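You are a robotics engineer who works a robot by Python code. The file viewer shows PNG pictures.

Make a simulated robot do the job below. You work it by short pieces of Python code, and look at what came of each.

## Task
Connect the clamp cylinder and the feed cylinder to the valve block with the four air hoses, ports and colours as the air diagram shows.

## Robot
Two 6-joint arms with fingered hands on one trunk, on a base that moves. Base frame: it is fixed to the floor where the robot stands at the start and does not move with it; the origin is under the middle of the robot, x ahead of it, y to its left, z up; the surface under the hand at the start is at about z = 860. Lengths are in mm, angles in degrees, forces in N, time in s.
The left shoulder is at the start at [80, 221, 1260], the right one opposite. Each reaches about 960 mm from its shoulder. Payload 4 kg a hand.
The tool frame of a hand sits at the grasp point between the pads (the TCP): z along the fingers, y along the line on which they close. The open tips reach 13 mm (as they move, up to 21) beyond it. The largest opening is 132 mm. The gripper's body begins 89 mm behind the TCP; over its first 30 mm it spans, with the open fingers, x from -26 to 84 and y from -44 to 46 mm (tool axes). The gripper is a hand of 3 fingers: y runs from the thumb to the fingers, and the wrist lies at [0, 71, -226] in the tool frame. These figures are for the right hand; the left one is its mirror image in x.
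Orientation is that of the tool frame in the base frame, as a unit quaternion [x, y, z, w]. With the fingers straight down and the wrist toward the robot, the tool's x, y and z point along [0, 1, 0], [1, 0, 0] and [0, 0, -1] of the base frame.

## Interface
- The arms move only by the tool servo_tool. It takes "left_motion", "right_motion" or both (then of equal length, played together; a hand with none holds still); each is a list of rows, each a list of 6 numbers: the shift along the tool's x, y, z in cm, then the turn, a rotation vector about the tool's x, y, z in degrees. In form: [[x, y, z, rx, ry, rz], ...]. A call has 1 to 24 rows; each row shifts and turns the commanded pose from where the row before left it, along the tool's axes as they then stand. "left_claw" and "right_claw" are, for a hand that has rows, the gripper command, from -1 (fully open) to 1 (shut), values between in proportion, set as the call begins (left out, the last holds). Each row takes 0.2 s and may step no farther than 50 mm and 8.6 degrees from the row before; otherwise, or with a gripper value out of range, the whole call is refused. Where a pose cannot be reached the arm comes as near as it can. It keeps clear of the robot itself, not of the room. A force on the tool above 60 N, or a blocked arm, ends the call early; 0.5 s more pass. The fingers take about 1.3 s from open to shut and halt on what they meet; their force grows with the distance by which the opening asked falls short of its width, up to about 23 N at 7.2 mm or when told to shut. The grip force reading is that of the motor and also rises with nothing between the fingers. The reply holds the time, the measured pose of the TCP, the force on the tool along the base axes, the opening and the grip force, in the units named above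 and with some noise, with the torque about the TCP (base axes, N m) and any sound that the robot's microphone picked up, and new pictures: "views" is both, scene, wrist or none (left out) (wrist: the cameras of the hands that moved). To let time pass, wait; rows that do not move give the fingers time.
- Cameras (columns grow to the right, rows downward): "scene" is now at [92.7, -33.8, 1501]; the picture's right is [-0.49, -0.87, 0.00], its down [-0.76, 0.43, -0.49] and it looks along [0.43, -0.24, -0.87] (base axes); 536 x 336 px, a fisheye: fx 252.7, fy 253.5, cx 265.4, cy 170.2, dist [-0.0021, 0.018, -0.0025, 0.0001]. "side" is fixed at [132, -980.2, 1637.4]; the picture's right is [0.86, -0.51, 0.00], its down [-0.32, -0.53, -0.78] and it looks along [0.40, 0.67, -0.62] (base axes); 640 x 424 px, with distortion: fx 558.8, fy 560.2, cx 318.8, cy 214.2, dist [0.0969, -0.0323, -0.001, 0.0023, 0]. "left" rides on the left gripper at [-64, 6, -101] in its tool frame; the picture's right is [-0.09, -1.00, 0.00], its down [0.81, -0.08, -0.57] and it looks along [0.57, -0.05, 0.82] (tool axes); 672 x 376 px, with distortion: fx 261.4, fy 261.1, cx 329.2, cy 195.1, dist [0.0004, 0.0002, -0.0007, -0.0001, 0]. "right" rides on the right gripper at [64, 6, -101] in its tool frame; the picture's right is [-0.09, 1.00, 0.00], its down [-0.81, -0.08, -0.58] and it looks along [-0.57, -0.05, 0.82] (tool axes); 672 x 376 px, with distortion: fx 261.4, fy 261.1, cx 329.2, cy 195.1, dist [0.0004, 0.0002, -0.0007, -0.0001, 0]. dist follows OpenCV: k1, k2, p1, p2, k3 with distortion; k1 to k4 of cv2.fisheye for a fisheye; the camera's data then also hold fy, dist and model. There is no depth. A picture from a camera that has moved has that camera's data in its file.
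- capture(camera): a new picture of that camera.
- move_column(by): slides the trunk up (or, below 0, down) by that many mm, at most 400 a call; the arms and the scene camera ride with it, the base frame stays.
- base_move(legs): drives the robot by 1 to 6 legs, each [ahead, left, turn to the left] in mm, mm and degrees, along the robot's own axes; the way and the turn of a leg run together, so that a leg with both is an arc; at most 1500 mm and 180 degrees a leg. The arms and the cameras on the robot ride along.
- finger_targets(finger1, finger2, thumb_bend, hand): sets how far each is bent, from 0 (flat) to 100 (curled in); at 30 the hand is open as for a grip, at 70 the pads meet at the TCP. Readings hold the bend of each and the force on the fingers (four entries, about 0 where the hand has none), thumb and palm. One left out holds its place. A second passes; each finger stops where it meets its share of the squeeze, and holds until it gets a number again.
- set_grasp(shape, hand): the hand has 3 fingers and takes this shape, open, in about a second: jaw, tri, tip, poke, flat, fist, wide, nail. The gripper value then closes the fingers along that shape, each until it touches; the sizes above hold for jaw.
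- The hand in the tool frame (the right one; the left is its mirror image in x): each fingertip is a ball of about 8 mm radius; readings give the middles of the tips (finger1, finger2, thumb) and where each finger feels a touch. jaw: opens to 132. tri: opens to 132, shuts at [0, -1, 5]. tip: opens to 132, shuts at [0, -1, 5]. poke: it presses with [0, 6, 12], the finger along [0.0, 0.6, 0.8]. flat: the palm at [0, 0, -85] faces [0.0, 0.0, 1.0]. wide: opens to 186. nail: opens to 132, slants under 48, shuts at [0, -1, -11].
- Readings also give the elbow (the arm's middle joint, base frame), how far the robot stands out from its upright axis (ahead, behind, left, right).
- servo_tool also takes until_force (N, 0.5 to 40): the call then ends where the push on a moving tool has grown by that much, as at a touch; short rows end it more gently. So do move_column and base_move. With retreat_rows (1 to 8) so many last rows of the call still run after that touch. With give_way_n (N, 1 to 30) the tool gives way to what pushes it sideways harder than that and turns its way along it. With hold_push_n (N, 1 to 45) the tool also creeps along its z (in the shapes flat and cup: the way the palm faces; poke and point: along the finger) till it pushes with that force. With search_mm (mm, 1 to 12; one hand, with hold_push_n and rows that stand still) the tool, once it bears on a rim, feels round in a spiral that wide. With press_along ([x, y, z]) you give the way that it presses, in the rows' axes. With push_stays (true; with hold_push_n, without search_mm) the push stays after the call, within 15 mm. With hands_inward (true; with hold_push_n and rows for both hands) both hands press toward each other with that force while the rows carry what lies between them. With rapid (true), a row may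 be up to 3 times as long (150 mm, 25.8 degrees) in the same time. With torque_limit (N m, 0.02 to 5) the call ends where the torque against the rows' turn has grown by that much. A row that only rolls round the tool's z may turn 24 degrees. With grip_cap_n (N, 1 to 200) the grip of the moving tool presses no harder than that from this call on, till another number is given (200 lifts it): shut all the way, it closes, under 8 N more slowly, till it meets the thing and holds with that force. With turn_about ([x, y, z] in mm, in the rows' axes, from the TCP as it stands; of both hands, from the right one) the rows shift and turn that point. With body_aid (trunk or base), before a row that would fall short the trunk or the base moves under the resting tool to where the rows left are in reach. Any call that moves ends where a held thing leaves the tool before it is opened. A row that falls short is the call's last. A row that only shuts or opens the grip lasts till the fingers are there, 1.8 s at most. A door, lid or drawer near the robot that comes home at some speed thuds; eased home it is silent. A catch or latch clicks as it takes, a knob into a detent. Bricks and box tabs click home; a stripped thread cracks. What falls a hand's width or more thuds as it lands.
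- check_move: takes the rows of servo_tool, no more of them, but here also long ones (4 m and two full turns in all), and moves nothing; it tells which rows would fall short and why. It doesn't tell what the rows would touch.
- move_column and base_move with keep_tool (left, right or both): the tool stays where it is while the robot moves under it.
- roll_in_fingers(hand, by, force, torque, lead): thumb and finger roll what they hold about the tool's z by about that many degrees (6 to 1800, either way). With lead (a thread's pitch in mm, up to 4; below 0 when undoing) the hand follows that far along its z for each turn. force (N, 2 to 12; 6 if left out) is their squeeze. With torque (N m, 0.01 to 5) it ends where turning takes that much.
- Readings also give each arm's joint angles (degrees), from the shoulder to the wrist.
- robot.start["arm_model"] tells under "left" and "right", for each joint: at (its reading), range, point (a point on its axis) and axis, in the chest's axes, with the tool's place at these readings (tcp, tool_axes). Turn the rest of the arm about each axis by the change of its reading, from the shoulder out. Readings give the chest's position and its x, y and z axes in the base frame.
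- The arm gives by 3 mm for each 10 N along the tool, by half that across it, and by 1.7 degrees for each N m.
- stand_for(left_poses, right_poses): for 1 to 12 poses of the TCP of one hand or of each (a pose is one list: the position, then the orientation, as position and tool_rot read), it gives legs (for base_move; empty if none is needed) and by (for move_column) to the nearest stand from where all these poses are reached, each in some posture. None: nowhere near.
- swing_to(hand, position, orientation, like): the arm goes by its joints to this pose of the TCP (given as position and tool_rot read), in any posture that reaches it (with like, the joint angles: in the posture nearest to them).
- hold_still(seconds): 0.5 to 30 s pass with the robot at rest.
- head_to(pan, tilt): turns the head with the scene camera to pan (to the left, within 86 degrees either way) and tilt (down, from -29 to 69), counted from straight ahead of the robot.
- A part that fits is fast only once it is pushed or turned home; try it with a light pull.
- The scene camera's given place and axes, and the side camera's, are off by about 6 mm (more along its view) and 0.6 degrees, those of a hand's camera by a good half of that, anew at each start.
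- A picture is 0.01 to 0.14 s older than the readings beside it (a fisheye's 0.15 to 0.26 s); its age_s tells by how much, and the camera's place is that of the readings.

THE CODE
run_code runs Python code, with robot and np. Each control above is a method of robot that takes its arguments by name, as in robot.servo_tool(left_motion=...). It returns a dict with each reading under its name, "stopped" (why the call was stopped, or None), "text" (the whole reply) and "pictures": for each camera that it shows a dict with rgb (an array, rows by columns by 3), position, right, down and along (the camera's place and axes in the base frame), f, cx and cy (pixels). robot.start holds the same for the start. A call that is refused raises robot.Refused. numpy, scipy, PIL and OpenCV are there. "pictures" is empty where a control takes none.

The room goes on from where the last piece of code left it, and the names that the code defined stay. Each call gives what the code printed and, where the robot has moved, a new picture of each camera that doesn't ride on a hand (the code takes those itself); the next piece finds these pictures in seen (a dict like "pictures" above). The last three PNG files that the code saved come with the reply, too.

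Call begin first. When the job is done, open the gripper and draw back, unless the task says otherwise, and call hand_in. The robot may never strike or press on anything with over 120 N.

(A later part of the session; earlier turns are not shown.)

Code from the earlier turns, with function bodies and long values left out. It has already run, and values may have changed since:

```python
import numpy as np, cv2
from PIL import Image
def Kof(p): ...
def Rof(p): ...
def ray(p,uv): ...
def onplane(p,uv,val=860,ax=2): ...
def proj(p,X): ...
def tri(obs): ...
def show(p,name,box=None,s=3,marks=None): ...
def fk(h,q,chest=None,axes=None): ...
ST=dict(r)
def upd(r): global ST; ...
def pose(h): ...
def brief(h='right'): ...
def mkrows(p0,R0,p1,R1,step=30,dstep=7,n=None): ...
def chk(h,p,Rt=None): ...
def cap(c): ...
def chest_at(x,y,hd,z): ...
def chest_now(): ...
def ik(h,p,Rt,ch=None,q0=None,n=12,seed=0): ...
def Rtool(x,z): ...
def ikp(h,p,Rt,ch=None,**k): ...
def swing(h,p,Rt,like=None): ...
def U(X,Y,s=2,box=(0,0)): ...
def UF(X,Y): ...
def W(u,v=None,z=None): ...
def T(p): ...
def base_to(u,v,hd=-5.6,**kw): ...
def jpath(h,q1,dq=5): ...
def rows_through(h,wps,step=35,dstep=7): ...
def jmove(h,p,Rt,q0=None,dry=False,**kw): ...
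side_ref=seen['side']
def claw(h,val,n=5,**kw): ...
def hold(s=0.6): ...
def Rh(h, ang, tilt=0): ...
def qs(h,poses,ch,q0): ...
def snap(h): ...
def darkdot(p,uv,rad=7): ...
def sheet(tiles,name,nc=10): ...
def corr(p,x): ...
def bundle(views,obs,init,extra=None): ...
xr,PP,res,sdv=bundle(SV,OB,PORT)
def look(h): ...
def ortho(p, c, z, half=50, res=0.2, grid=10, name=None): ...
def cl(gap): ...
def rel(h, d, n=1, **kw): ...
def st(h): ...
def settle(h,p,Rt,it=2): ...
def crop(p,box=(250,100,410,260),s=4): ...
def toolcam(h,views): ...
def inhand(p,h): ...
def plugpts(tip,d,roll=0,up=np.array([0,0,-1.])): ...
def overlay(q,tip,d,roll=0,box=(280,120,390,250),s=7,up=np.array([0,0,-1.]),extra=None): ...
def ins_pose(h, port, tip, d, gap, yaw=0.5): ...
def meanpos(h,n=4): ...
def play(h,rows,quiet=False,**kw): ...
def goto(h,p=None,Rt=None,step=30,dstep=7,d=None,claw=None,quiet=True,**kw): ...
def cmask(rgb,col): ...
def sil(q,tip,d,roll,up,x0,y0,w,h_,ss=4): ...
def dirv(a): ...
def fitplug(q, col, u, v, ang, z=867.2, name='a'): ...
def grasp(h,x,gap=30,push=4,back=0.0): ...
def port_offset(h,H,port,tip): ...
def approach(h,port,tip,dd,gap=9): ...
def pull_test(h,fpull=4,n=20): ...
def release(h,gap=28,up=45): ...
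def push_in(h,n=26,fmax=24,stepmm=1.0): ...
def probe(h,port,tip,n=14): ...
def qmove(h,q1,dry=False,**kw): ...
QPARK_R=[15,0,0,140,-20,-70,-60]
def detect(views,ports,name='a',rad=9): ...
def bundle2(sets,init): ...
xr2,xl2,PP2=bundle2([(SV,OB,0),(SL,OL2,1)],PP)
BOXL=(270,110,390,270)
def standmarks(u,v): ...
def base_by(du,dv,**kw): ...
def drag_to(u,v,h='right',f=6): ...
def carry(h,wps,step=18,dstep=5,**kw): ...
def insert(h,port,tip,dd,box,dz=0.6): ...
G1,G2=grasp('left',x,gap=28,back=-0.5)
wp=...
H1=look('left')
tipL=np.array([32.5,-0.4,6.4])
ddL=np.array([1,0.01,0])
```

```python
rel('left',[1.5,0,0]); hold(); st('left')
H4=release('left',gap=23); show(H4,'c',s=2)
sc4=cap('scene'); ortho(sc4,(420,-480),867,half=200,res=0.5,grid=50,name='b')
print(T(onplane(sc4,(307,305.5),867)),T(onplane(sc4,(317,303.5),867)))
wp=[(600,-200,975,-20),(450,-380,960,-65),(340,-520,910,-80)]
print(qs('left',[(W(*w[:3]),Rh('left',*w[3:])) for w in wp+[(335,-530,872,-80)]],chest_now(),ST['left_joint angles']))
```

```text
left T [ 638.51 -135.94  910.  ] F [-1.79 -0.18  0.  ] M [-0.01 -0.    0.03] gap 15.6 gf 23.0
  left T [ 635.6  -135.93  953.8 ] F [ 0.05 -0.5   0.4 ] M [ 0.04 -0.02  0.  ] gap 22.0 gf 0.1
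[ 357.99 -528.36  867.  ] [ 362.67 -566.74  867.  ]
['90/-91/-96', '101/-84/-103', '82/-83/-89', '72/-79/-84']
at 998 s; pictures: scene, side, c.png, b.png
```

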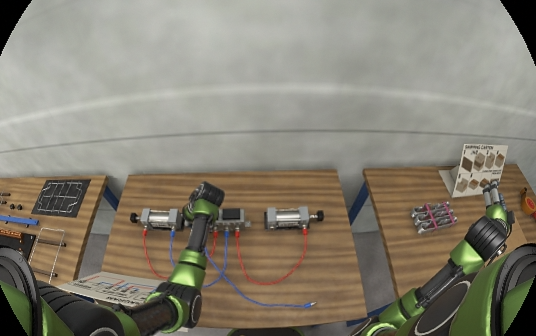

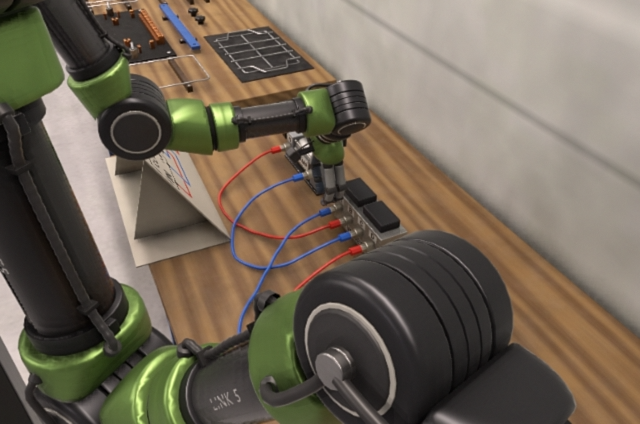

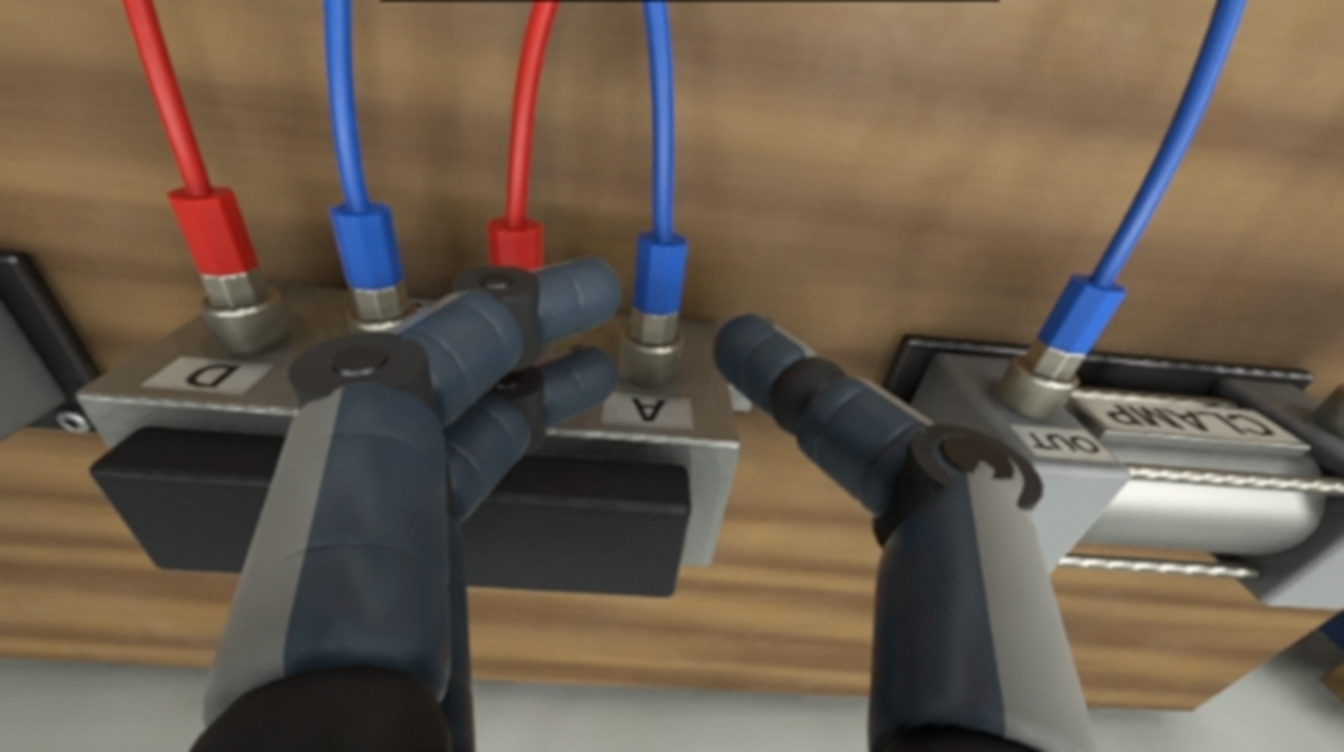

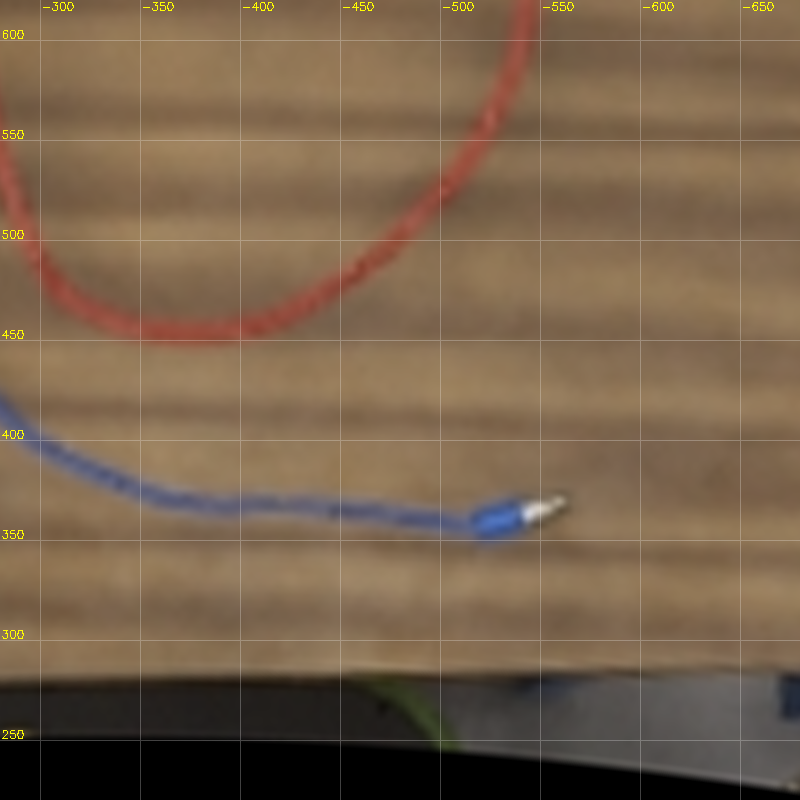

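```python
qmove('right',[85,20,0,100,-20,-60,-60],dry=True)
qmove('right',[85,20,0,100,-20,-60,-60])
claw('left',cl(28),3)
carry('left',[(600,-200,975,-20),(450,-380,960,-65),(352,-525,905,-77)],step=25)
Q=look('left'); show(Q,'b',s=2); x=fitplug(Q,'blue',353,-535,-77)
```

```text
tcp range [  233.21 -1287.56  1288.96] [  452.9  -1051.38  1384.21] end [  233.21 -1287.56  1288.96] elbow [ 180.1  -754.67 1235.75] wrist [  201.36 -1069.17  1373.58] z axis [ 0.41 -0.88 -0.24]
tcp range [  233.21 -1287.56  1288.96] [  452.9  -1051.38  1384.21] end [  233.21 -1287.56  1288.96] elbow [ 180.1  -754.67 1235.75] wrist [  201.36 -1069.17  1373.58] z axis [ 0.41 -0.88 -0.24]
t 1002.3 right pos [  108.  -1306.5  1290.2] q [ 85.   20.1   0.  100.1 -20.1 -60.2 -60.1] F [-0.8 -1.   0. ] M [0.03, 0.0, -0.04] gap 29.1 gf 0.1 stop None
plug grip point [ 352.71 -529.83  -75.67] cost -717
at 1009 s; pictures: scene, side, b.png, a.png
```

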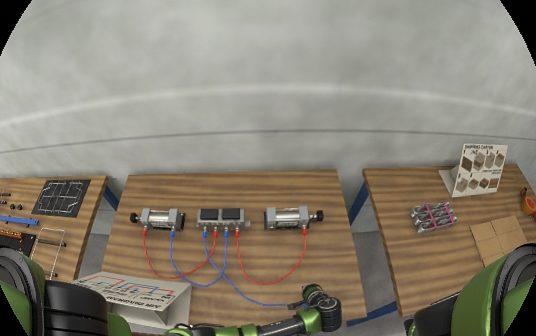

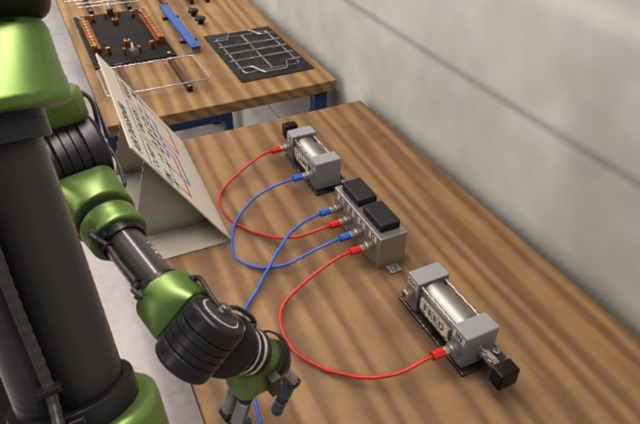

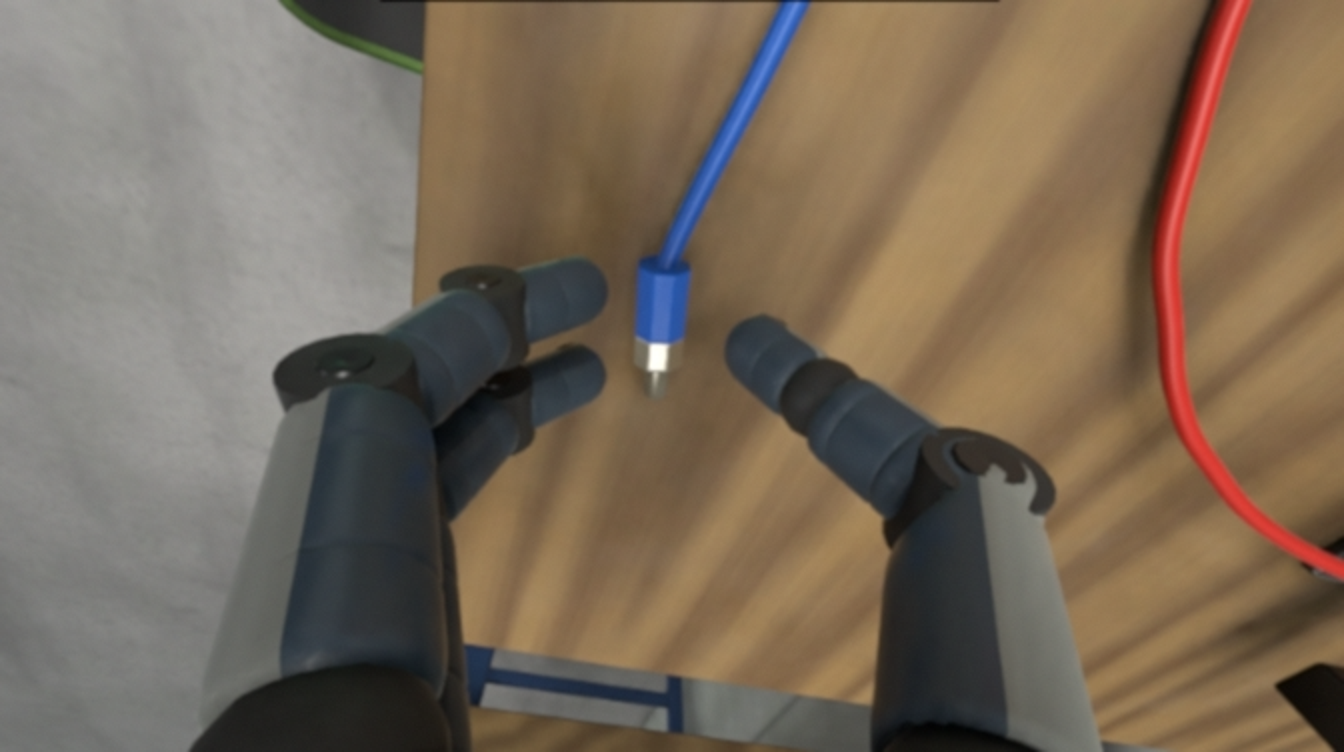

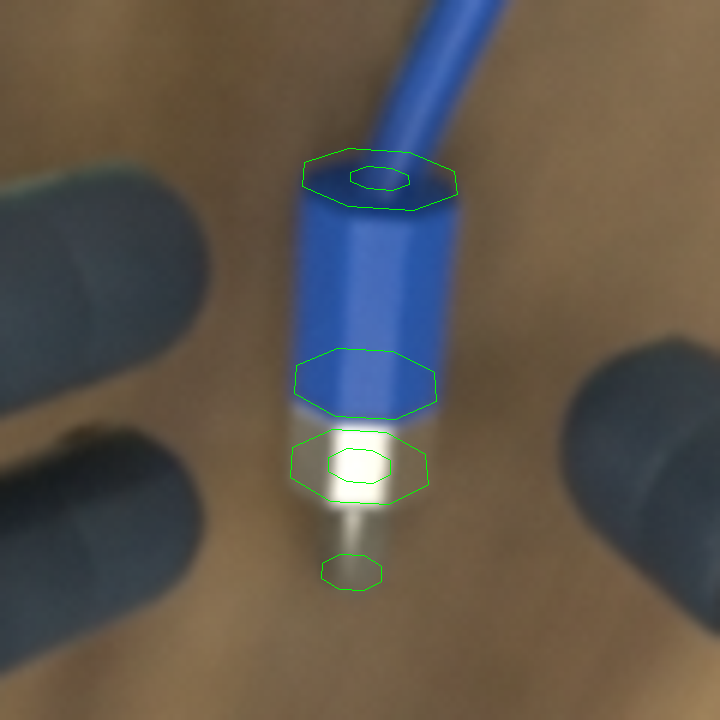

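```python
import inspect
print(x, tipL, ddL, BOXL)
st('left')
```

```text
[ 352.71 -529.83  -75.67] [32.5 -0.4  6.4] [1.   0.01 0.  ] (270, 110, 390, 270)
  left T [ 350.77 -523.57  905.7 ] F [ 0.27  0.33 -0.1 ] M [-0.01 -0.03  0.  ] gap 27.2 gf 0.0
at 1009 s; pictures: none, as the robot has not moved
```

```python
G1,G2=grasp('left',x,gap=28,back=-0.7)
sheet([overlay(inhand(g,'left'),tipL,ddL,0,box=BOXL,s=6) for g in (G1,G2)],'a',2)
```

```text
left T [ 353.48 -530.74  873.3 ] F [0.05 1.51 4.1 ] M [ 0.03 -0.05 -0.01] gap 27.9 gf 0.1
  left T [ 353.84 -531.31  874.5 ] F [-1.16  0.59  5.  ] M [ 0.05 -0.02 -0.01] gap 18.2 gf 2.0
  left T [ 353.53 -531.24  874.2 ] F [-0.33 -0.74  4.7 ] M [-0.06  0.07  0.  ] gap 15.8 gf 22.8
[[-12.2, 14.1, 4.7], [11.9, 14.0, 4.4], [-0.5, -12.8, 2.2]] [12.3, 11.5, 0.1, 0.0, 19.3, 0.0]
  left T [ 353.85 -529.4   901.6 ] F [ 0.17 -0.69 -1.2 ] M [0.   0.   0.02] gap 15.8 gf 22.5
[[-12.2, 14.1, 4.7], [11.9, 14.0, 4.4], [-0.5, -12.8, 2.2]] [9.7, 9.8, 0.1, 0.0, 19.5, 0.1]
at 1020 s; pictures: scene, side, a.png
```

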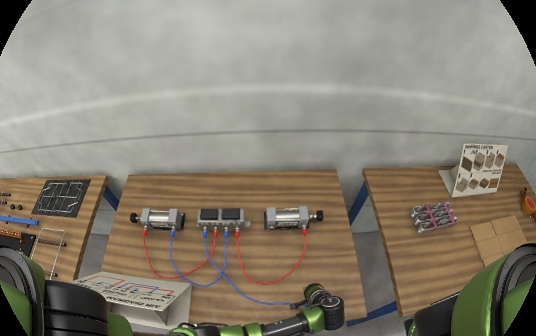

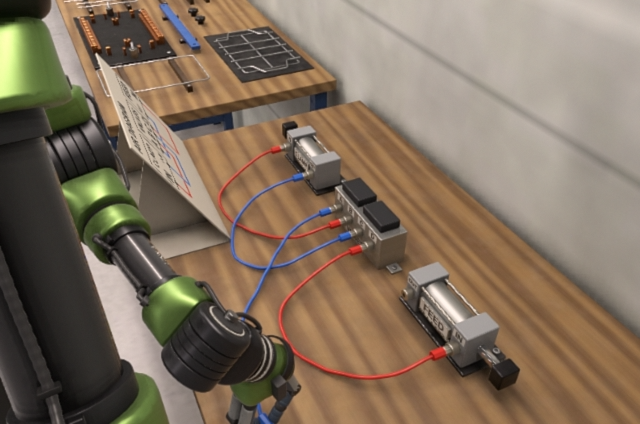

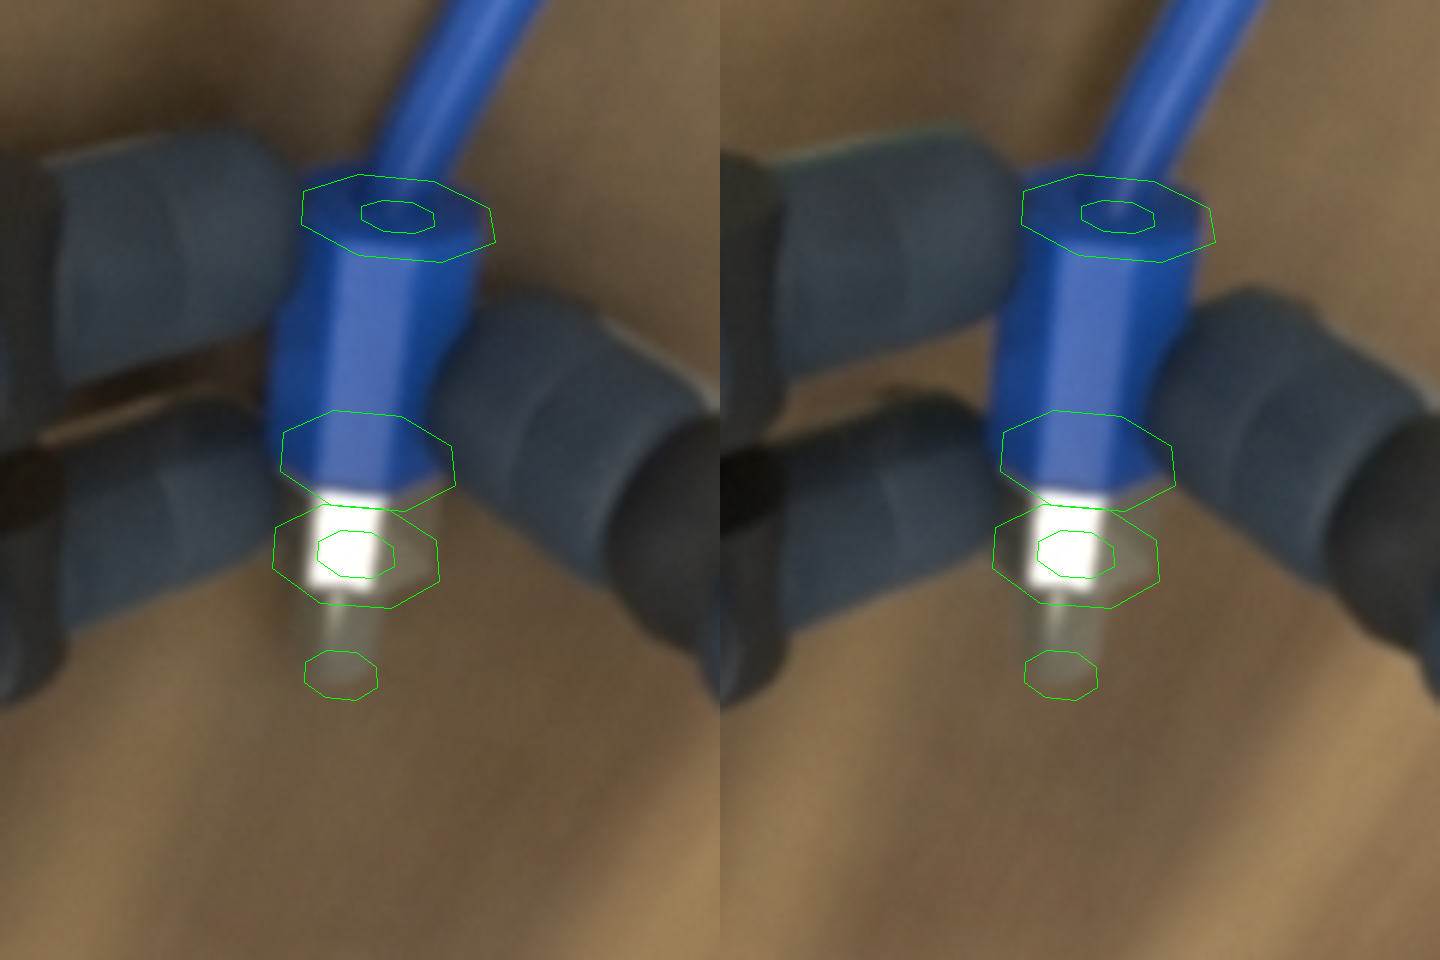

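```python
tipL=np.array([31.4,-0.2,6.4])
print({k:T(v).round(1) for k,v in PP.items()}); print({k:T(v).round(1) for k,v in PP2.items()})
print(ST['left_joint angles'], ST['right_joint angles'], T(ST['right_position']), T(ST['right_elbow']) if 'right_elbow' in ST else ST.keys())
carry('left',[(365,-510,935,-70)],step=12); st('left')
```

```text
{'cIN': array([653.7, 131.4, 903.8]), 'cOUT': array([654.8,   1.9, 902.7]), 'A': array([ 655.9, -137.3,  902.9]), 'B': array([ 656.5, -181.1,  902.4]), 'C': array([ 657.5, -225.5,  902. ]), 'D': array([ 658.1, -270.2,  901.8]), 'fOUT': array([ 659.5, -408.3,  902.8]), 'fIN': array([ 659.9, -538.4,  903.5])}
{'cIN': array([654.6, 132.3, 904. ]), 'cOUT': array([655.9,   2.4, 904. ]), 'A': array([ 657.3, -136.7,  904. ]), 'B': array([ 657.8, -180.6,  904. ]), 'C': array([ 658.2, -224.6,  904. ]), 'D': array([ 658.6, -268.6,  904. ])}
[-73.7, 5.9, 0.0, 77.2, -40.2, -84.3, -85.8] [84.9, 20.1, 0.0, 100.3, -20.2, -60.2, -60.1] [  234.42 -1290.18  1289.2 ] [ 177.41 -754.89 1237.  ]
  left T [ 364.42 -510.17  934.4 ] F [-0.4  -0.04 -0.6 ] M [-0.01 -0.03 -0.02] gap 15.8 gf 23.1
at 1021 s; pictures: scene, side
```

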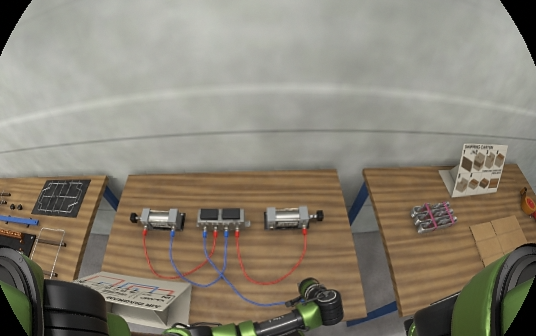

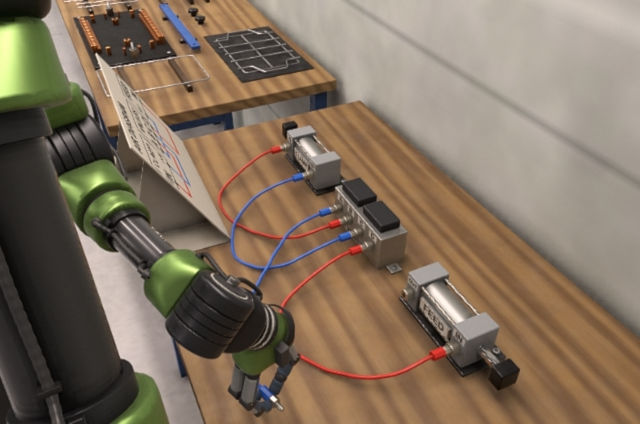

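```python
wps=[(365,-510,935,-70),(420,-485,940,-50),(490,-450,940,-25),(550,-420,935,-8),(590,-409,915,0),(628,-408,910,0),(650,-408,910,0),(647,-408,955,0)]
P=[(W(*w[:3]),Rh('left',w[3])) for w in wps]
print(chest_now())
for bu in (88,120,150,170):
    b=W(bu,-367,0); ch=chest_at(b[0],b[1],ST['robot x, y, heading'][2],chest_now()[0][2])
    print(bu,qs('left',P,ch,np.array(ST['left_joint angles'])))
print([ (j['range']) for j in robot.start['arm_model']['left']['joints']] if 'joints' in robot.start['arm_model']['left'] else robot.start['arm_model']['left'])
```

```text
(array([  58.5, -378.6, 1575.5]), array([[ 0.99, -0.12, -0.  ],
       [ 0.12,  0.99,  0.  ],
       [ 0.  , -0.  ,  1.  ]]))
88 ['84/-90/-87', '81/-97/-79', '73/-104/-66', '62/-106/-57', '46/-101/-50', '27/-92/-47', 'none', '39/-100/-54']
120 ['86/-93/-84', '84/-100/-76', '77/-107/-64', '69/-109/-56', '55/-105/-50', '43/-99/-49', '33/-95/-48', '51/-105/-55']
150 ['87/-96/-81', '86/-103/-73', '81/-109/-62', '74/-111/-55', '62/-108/-49', '52/-103/-49', '46/-100/-50', '59/-109/-55']
170 ['88/-98/-79', '87/-105/-71', '83/-111/-60', '76/-113/-53', '66/-110/-48', '57/-105/-49', '52/-103/-50', '64/-111/-54']
{'at': [33.17, -22.96, 0.0, 127.99, -28.29, -110.57, -34.88], 'range': [[-107.0, 107.0], [-66.0, 124.0], [0.0, 0.0], [2.0, 147.0], [-164.0, 164.0], [-115.0, 115.0], [-172.0, 172.0]], 'point': [[77.6, 220.9, 103.9], [77.8, 220.9, 0.3], [41.2, 196.9, -103.4], [-14.8, 159.9, -360.0], [81.9, 223.2, -368.1], [269.9, 346.1, -307.5], [245.6, 367.2, -369.6]], 'axis': [[-0.0018, 0.0, 1.0], [0.5471, -0.837, 0.001], [0.0, 0.0, 0.0], [0.5471, -0.837, 0.001], [-0.808, -0.5284, -0.2606], [0.5854, -0.6698, -0.4567], [0.3464, -0.3027, 0.8879]], 'slides': [False, False, False, False, False, False, False], 'tcp': [279.3, 427.9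, -529.1], 'tool_axes': [[-0.0612, 0.9372, 0.3433], [0.9397, -0.0619, 0.3363], [0.3364, 0.3432, -0.877]]}
at 1021 s; pictures: none, as the robot has not moved
```

```python
base_by(40,0,keep_tool='left'); st('left')
r=carry('left',[(420,-485,940,-50),(490,-450,940,-25),(550,-420,935,-8),(590,-409,915,0)],step=14,dstep=4); print(r['stopped']); st('left'); print(ST['left_joint angles'])
H=look('left')
portF=W(660.2,-407.6,904)
sheet([overlay(inhand(H,'left'),tipL,ddL,0,box=(240,100,420,330),s=4,extra=[H['tR'].inv().apply(portF-H['tp'])])],'a',1)
```

```text
base [ 130.67 -371.42] -6.5 None
  left T [ 364.96 -511.53  935.7 ] F [-0.06 -0.41 -0.7 ] M [ 0.01 -0.04  0.02] gap 15.8 gf 22.8
None
  left T [ 590.28 -407.44  915.  ] F [-1.01  0.1  -0.7 ] M [0.01 0.03 0.02] gap 15.3 gf 23.6
[-40.4, 19.9, 0.0, 60.5, -30.5, -106.8, -50.3]
at 1028 s; pictures: scene, side, a.png
```

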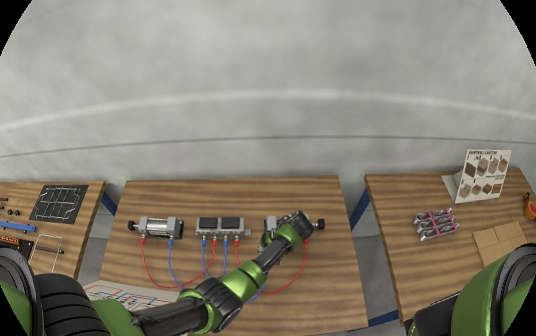

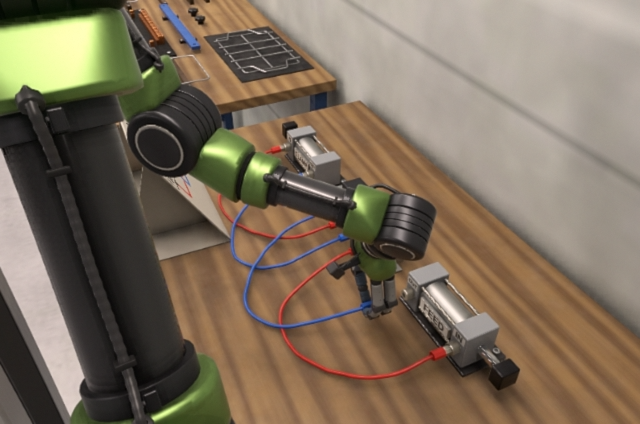

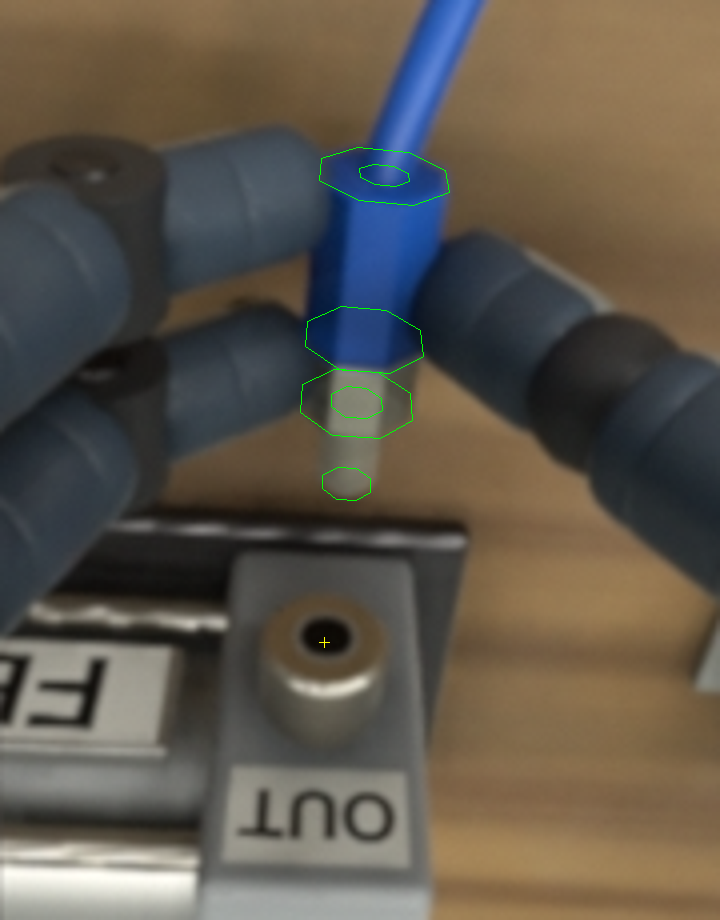

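```python
tipL=np.array([31.4,-0.4,6.4])
ok=insert('left',portF,tipL,ddL,BOXL); print(ok)
```

```text
port in tool: readings [42.84 -1.18  6.53] picture [42.84 -1.3   6.81]  tip->port (u,v,z) [11.43  1.1  -0.45]
port in tool: readings [42.94 -1.18  6.53] picture [42.94 -1.27  6.79]  tip->port (u,v,z) [11.53  1.07 -0.44]
port in tool: readings [42.94 -1.18  6.53] picture [42.94 -1.26  6.8 ]  tip->port (u,v,z) [11.53  1.06 -0.45]
  left T [ 617.31 -409.52  910.7 ] F [0.16 0.42 0.  ] M [ 0.02 -0.01 -0.04] gap 15.3 gf 24.0
[11.49  1.08 -0.45]
  left T [ 625.12 -407.24  911.3 ] F [-0.41  0.06  0.  ] M [ 0.01 -0.03 -0.01] gap 15.4 gf 23.2
  >> ["stopped in row 12 (left hand): the force on the tool changed by as much as was asked; the commanded pose now lies on the row's line, as far along as the tool got"]
  left T [ 632.95 -408.18  911.9 ] F [-2.07 -1.41 -1.  ] M [-0.05  0.06 -0.05] gap 15.3 gf 22.8
depth 4.116171558717156
0 [ 632.95 -408.18  911.8 ] [-1.73 -1.88 -0.8 ] 15.4
1 [ 633.03 -407.97  911.7 ] [-2.75 -2.68 -1.2 ] 15.3
2 [ 633.14 -408.06  911.4 ] [-4.65 -1.76 -0.9 ] 15.3
3 [ 634.04 -406.97  911.8 ] [-4.96 -1.69  0.6 ] 15.4
4 [ 636.77 -407.11  910.5 ] [-4.11 -1.11 -1.3 ] 15.4
5 [ 636.77 -407.11  910.4 ] [-4.32 -1.03 -0.1 ] 15.3
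6 [ 637.03 -407.78  911.3 ] [-6.54 -1.95 -1.2 ] 15.4
7 [ 637.55 -407.93  910.8 ] [-9.03 -1.19  0.3 ] 15.4
8 [ 637.41 -407.54  911.2 ] [-10.81  -1.46  -0.6 ] 15.4
9 [ 637.81 -407.51  911.4 ] [-10.08  -0.69   1.  ] 15.4
10 [ 639.01 -407.49  911.3 ] [-10.8   -2.57  -0.2 ] 15.3
11 [ 639.2  -407.37  911.  ] [-13.28  -2.91   0.6 ] 15.3
12 [ 638.72 -407.52  910.5 ] [-15.16  -3.19   1.4 ] 15.3
  >> ['heard: snap']
13 [ 642.69 -407.03  910.5 ] [-12.47  -2.93   2.  ] 15.3
14 [ 642.99 -408.1   911.5 ] [-13.69  -1.84   0.4 ] 15.3
15 [ 642.99 -408.1   911.5 ] [-13.07  -1.98   0.  ] 15.3
0 [ 642.88 -408.01  911.4 ] [-11.32  -2.42   0.3 ]
1 [ 642.69 -408.13  911.3 ] [-6.56 -1.75  0.8 ]
2 [ 642.49 -407.05  910.4 ] [-3.02 -2.   -0.6 ]
3 [ 642.4  -407.16  910.4 ] [-0.13 -0.72 -1.1 ]
4 [ 642.29 -407.07  910.5 ] [ 1.55 -1.46 -1.1 ]
5 [ 642.18 -406.98  910.6 ] [ 3.24 -2.29 -2.8 ]
6 [ 642.27 -406.87  911.1 ] [ 7.5  -0.67 -2.4 ]
  left T [ 642.38 -406.96  911.1 ] F [ 6.17 -0.4  -2.3 ] M [-0.02 -0.05 -0.03] gap 15.1 gf 23.0
True
at 1057 s; pictures: scene, side, a.png
```

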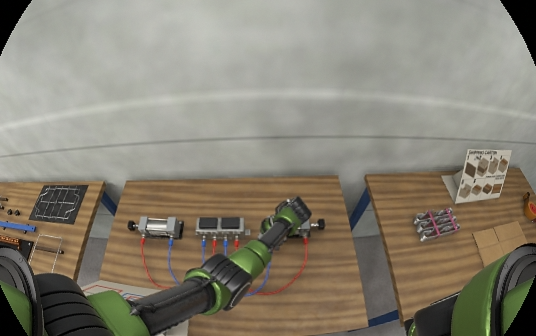

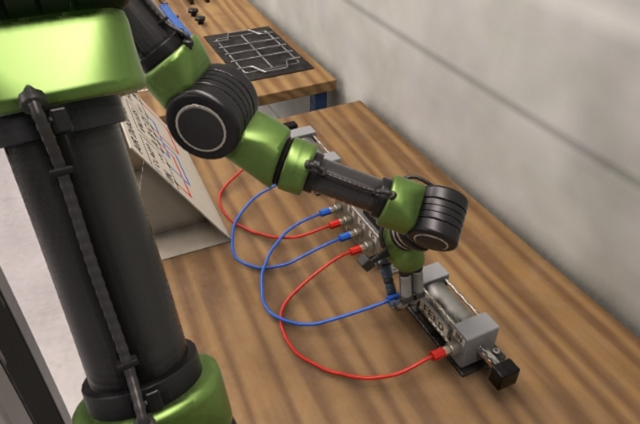

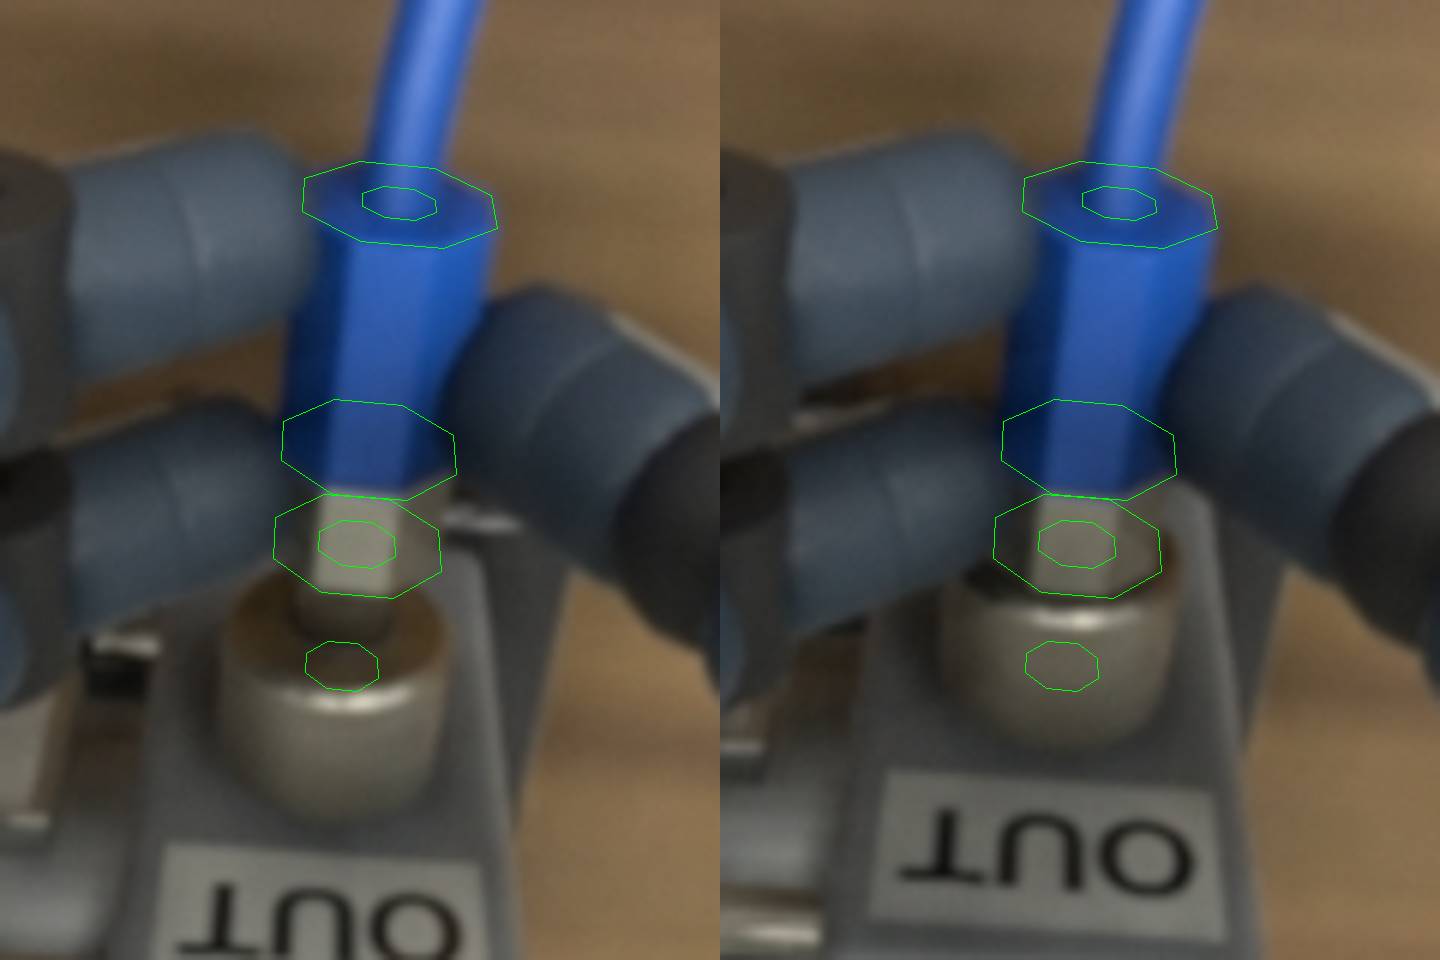

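```python
rel('left',[2,0,0]); hold(0.5); st('left')
H=release('left'); show(H,'a',s=2)
```

```text
left T [ 642.66 -406.73  911.  ] F [ 1.3  -2.99 -1.5 ] M [-0.02 -0.02 -0.01] gap 15.1 gf 23.5
  left T [ 640.07 -407.99  957.2 ] F [0.31 0.93 0.3 ] M [ 0.    0.   -0.03] gap 27.9 gf 0.0
at 1063 s; pictures: scene, side, a.png
```

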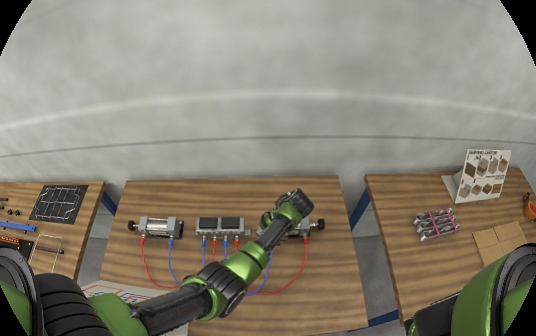

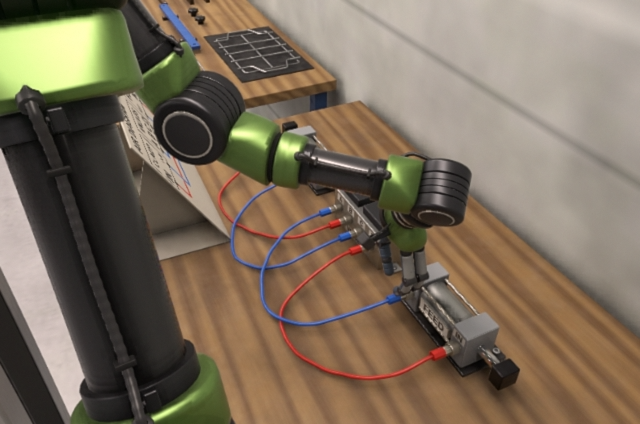

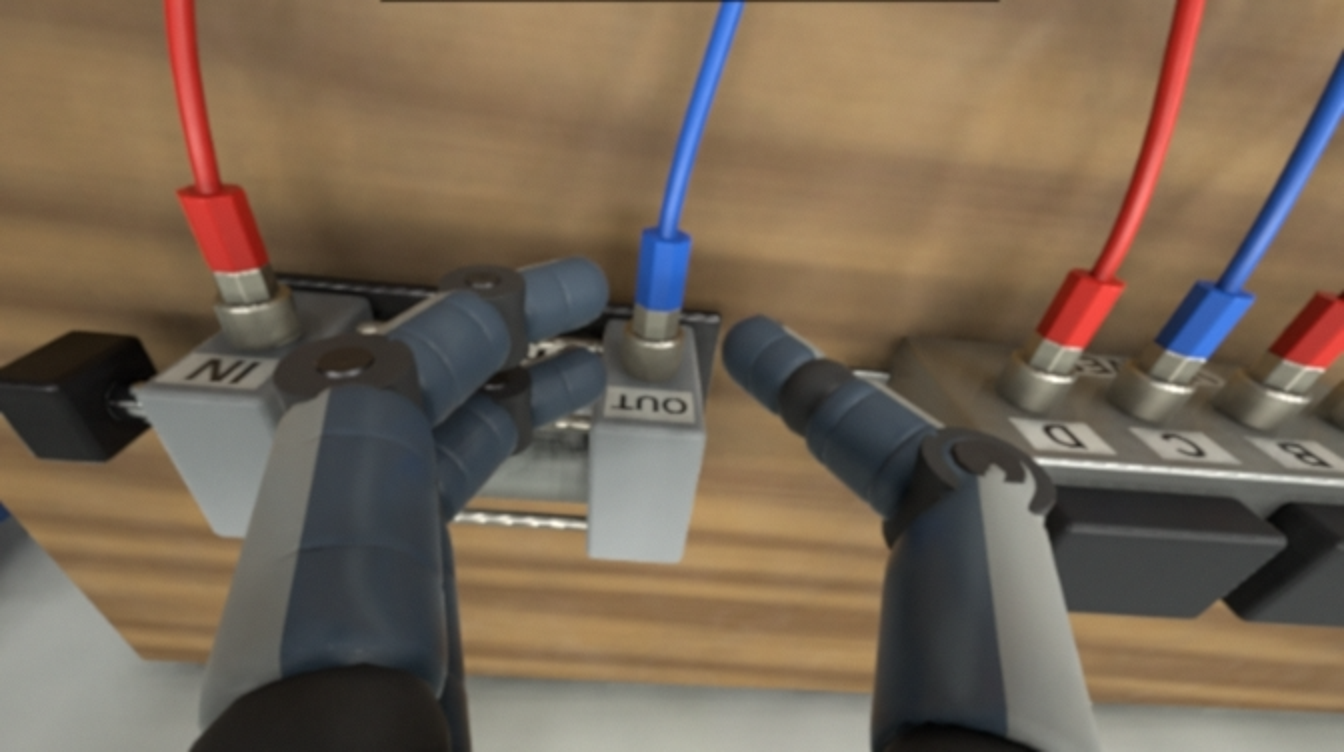

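```python
r=carry('left',[(600,-380,1010,0,15),(540,-330,1080,0,25)],step=20); st('left'); print(ST['left_joint angles'])
H=look('left'); show(H,'a',s=2)
from PIL import Image
Image.fromarray(cv2.resize(robot.start['pictures']['scene']['rgb'],None,fx=2,fy=2,interpolation=cv2.INTER_CUBIC)).save('b.png')
Image.fromarray(cv2.resize(side_ref['rgb'] if isinstance(side_ref,dict) else side_ref,None,fx=2,fy=2,interpolation=cv2.INTER_CUBIC)).save('c.png')
```

```text
Traceback (most recent call last):
  File "code121", line 1, in <module>
    r=carry('left',[(600,-380,1010,0,15),(540,-330,1080,0,25)],step=20); st('left'); print(ST['left_joint angles'])
  File "code86", line 6, in carry
    s=ik(h,p,Rt,q0=q); assert s,('no ik',w); q=s[0]
                              ^
AssertionError: ('no ik', (540, -330, 1080, 0, 25))
at 1063 s; pictures: none, as the robot has not moved
```

```python
for t in (0,-10,-20,-30):
    print(t,qs('left',[(W(600,-380,1010),Rh('left',0,t)),(W(560,-330,1060),Rh('left',0,t)),(W(600,-300,1100),Rh('left',0,t))],chest_now(),np.array(ST['left_joint angles'])))
from PIL import Image
Image.fromarray(cv2.resize(robot.start['pictures']['scene']['rgb'],None,fx=2,fy=2,interpolation=cv2.INTER_CUBIC)).save('b.png')
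Image.fromarray(cv2.resize(side_ref['rgb'] if isinstance(side_ref,dict) else side_ref,None,fx=2,fy=2,interpolation=cv2.INTER_CUBIC)).save('c.png')
```

```text
0 ['none', 'none', 'none']
-10 ['none', 'none', 'none']
-20 ['none', 'none', 'none']
-30 ['none', 'none', 'none']
at 1063 s; pictures: b.png, c.png
```

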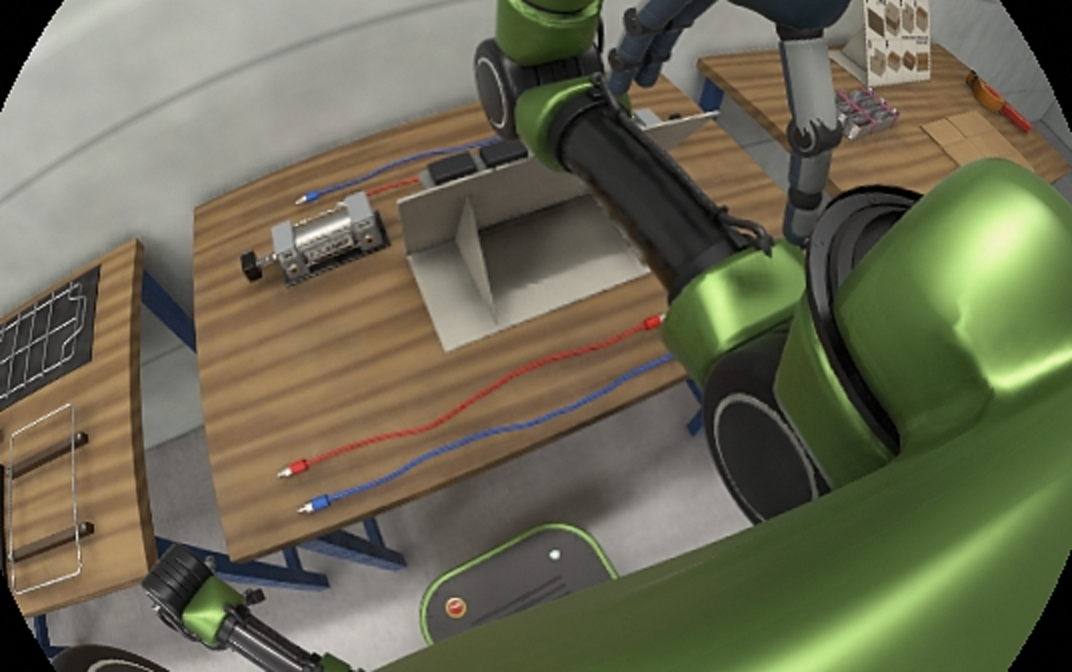

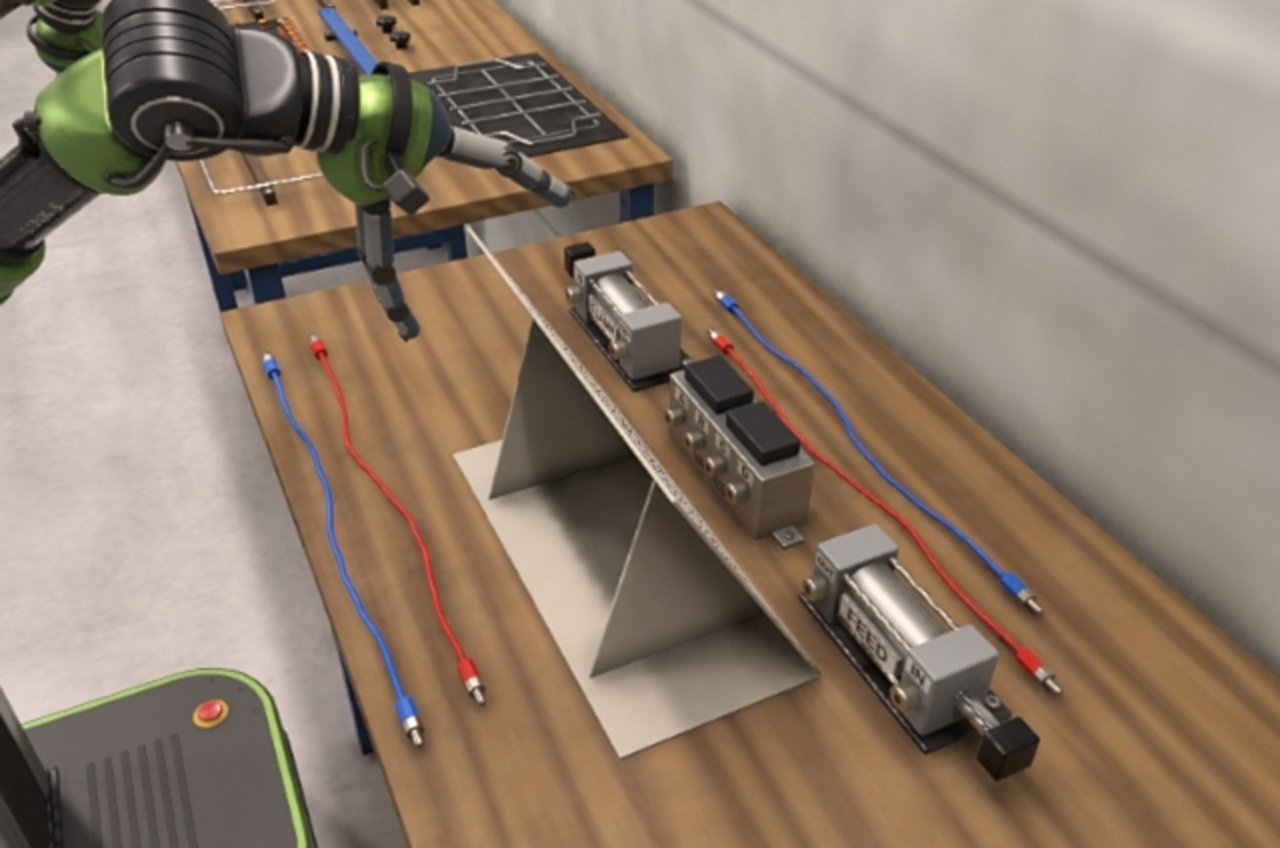

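```python
r=carry('left',[(630,-400,1010,0,15)],step=15); st('left'); print(ST['left_joint angles'])
path=qmove('left',QPARK_R,dry=True)
for a in path[::max(1,len(path)//10)]: print(T(a[0]).round(), 'elbow',T(a[2][3]).round(),'wrist',T(a[2][5]).round())
print('right'); path=qmove('right',QPARK_R,dry=True)
for a in path[::max(1,len(path)//8)]: print(T(a[0]).round(), 'elbow',T(a[2][3]).round(),'wrist',T(a[2][5]).round())
```

```text
left T [ 630.34 -400.   1008.1 ] F [ 0.73 -0.23 -0.1 ] M [ 0.05 -0.02  0.04] gap 27.8 gf 0.0
[-41.0, 14.8, 0.0, 82.3, -41.2, -111.9, -53.0]
tcp range [ 658.58 -382.56 1027.52] [ 775.02  -36.96 1397.55] end [ 722.57  -36.96 1397.55] elbow [ 253.09 -143.33 1201.4 ] wrist [ 494.68  -84.   1439.29] z axis [ 1.   -0.08 -0.06]
[ 659. -383. 1028.] elbow [ 315. -228. 1221.] wrist [ 588. -437. 1246.]
[ 686. -361. 1048.] elbow [ 315. -216. 1218.] wrist [ 601. -401. 1265.]
[ 712. -336. 1072.] elbow [ 313. -204. 1216.] wrist [ 610. -363. 1284.]
[ 734. -307. 1099.] elbow [ 309. -193. 1213.] wrist [ 614. -325. 1303.]
[ 752. -276. 1129.] elbow [ 305. -183. 1211.] wrist [ 614. -288. 1321.]
[ 765. -243. 1162.] elbow [ 300. -173. 1209.] wrist [ 609. -251. 1340.]
[ 773. -207. 1198.] elbow [ 293. -165. 1208.] wrist [ 599. -216. 1357.]
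[ 775. -171. 1235.] elbow [ 286. -158. 1206.] wrist [ 585. -184. 1375.]
[ 771. -135. 1274.] elbow [ 278. -153. 1205.] wrist [ 567. -153. 1392.]
[ 761. -100. 1315.] elbow [ 270. -148. 1203.] wrist [ 546. -127. 1408.]
[ 745.  -67. 1356.] elbow [ 262. -145. 1202.] wrist [ 521. -103. 1424.]
[ 723.  -37. 1398.] elbow [ 253. -143. 1201.] wrist [ 495.  -84. 1439.]
right
tcp range [  329.27 -1271.54  1298.19] [ 708.87 -729.82 1396.18] end [ 708.87 -729.82 1396.18] elbow [ 244.06 -604.5  1200.65] wrist [ 483.04 -674.07 1438.15] z axis [ 1.    0.04 -0.06]
[  329. -1272.  1298.] elbow [ 232. -748. 1232.] wrist [  280. -1055.  1380.]
[  385. -1248.  1305.] elbow [ 243. -737. 1228.] wrist [  316. -1035.  1383.]
[  437. -1219.  1312.] elbow [ 252. -725. 1225.] wrist [  350. -1012.  1387.]
[  485. -1186.  1319.] elbow [ 260. -713. 1222.] wrist [ 381. -986. 1391.]
[  529. -1149.  1326.] elbow [ 266. -700. 1218.] wrist [ 408. -958. 1396.]
[  569. -1109.  1333.] elbow [ 270. -687. 1216.] wrist [ 432. -928. 1400.]
[  604. -1066.  1341.] elbow [ 272. -674. 1213.] wrist [ 451. -897. 1404.]
[  634. -1021.  1348.] elbow [ 273. -661. 1210.] wrist [ 467. -864. 1409.]
[ 659. -973. 1356.] elbow [ 271. -650. 1208.] wrist [ 479. -831. 1413.]
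[ 679. -925. 1364.] elbow [ 268. -638. 1206.] wrist [ 487. -798. 1418.]
[ 694. -876. 1372.] elbow [ 264. -628. 1205.] wrist [ 491. -766. 1423.]
[ 704. -827. 1380.] elbow [ 258. -619. 1203.] wrist [ 492. -734. 1428.]
[ 709. -778. 1388.] elbow [ 252. -611. 1202.] wrist [ 489. -703. 1433.]
[ 709. -730. 1396.] elbow [ 244. -604. 1201.] wrist [ 483. -674. 1438.]
at 1064 s; pictures: scene, side
```

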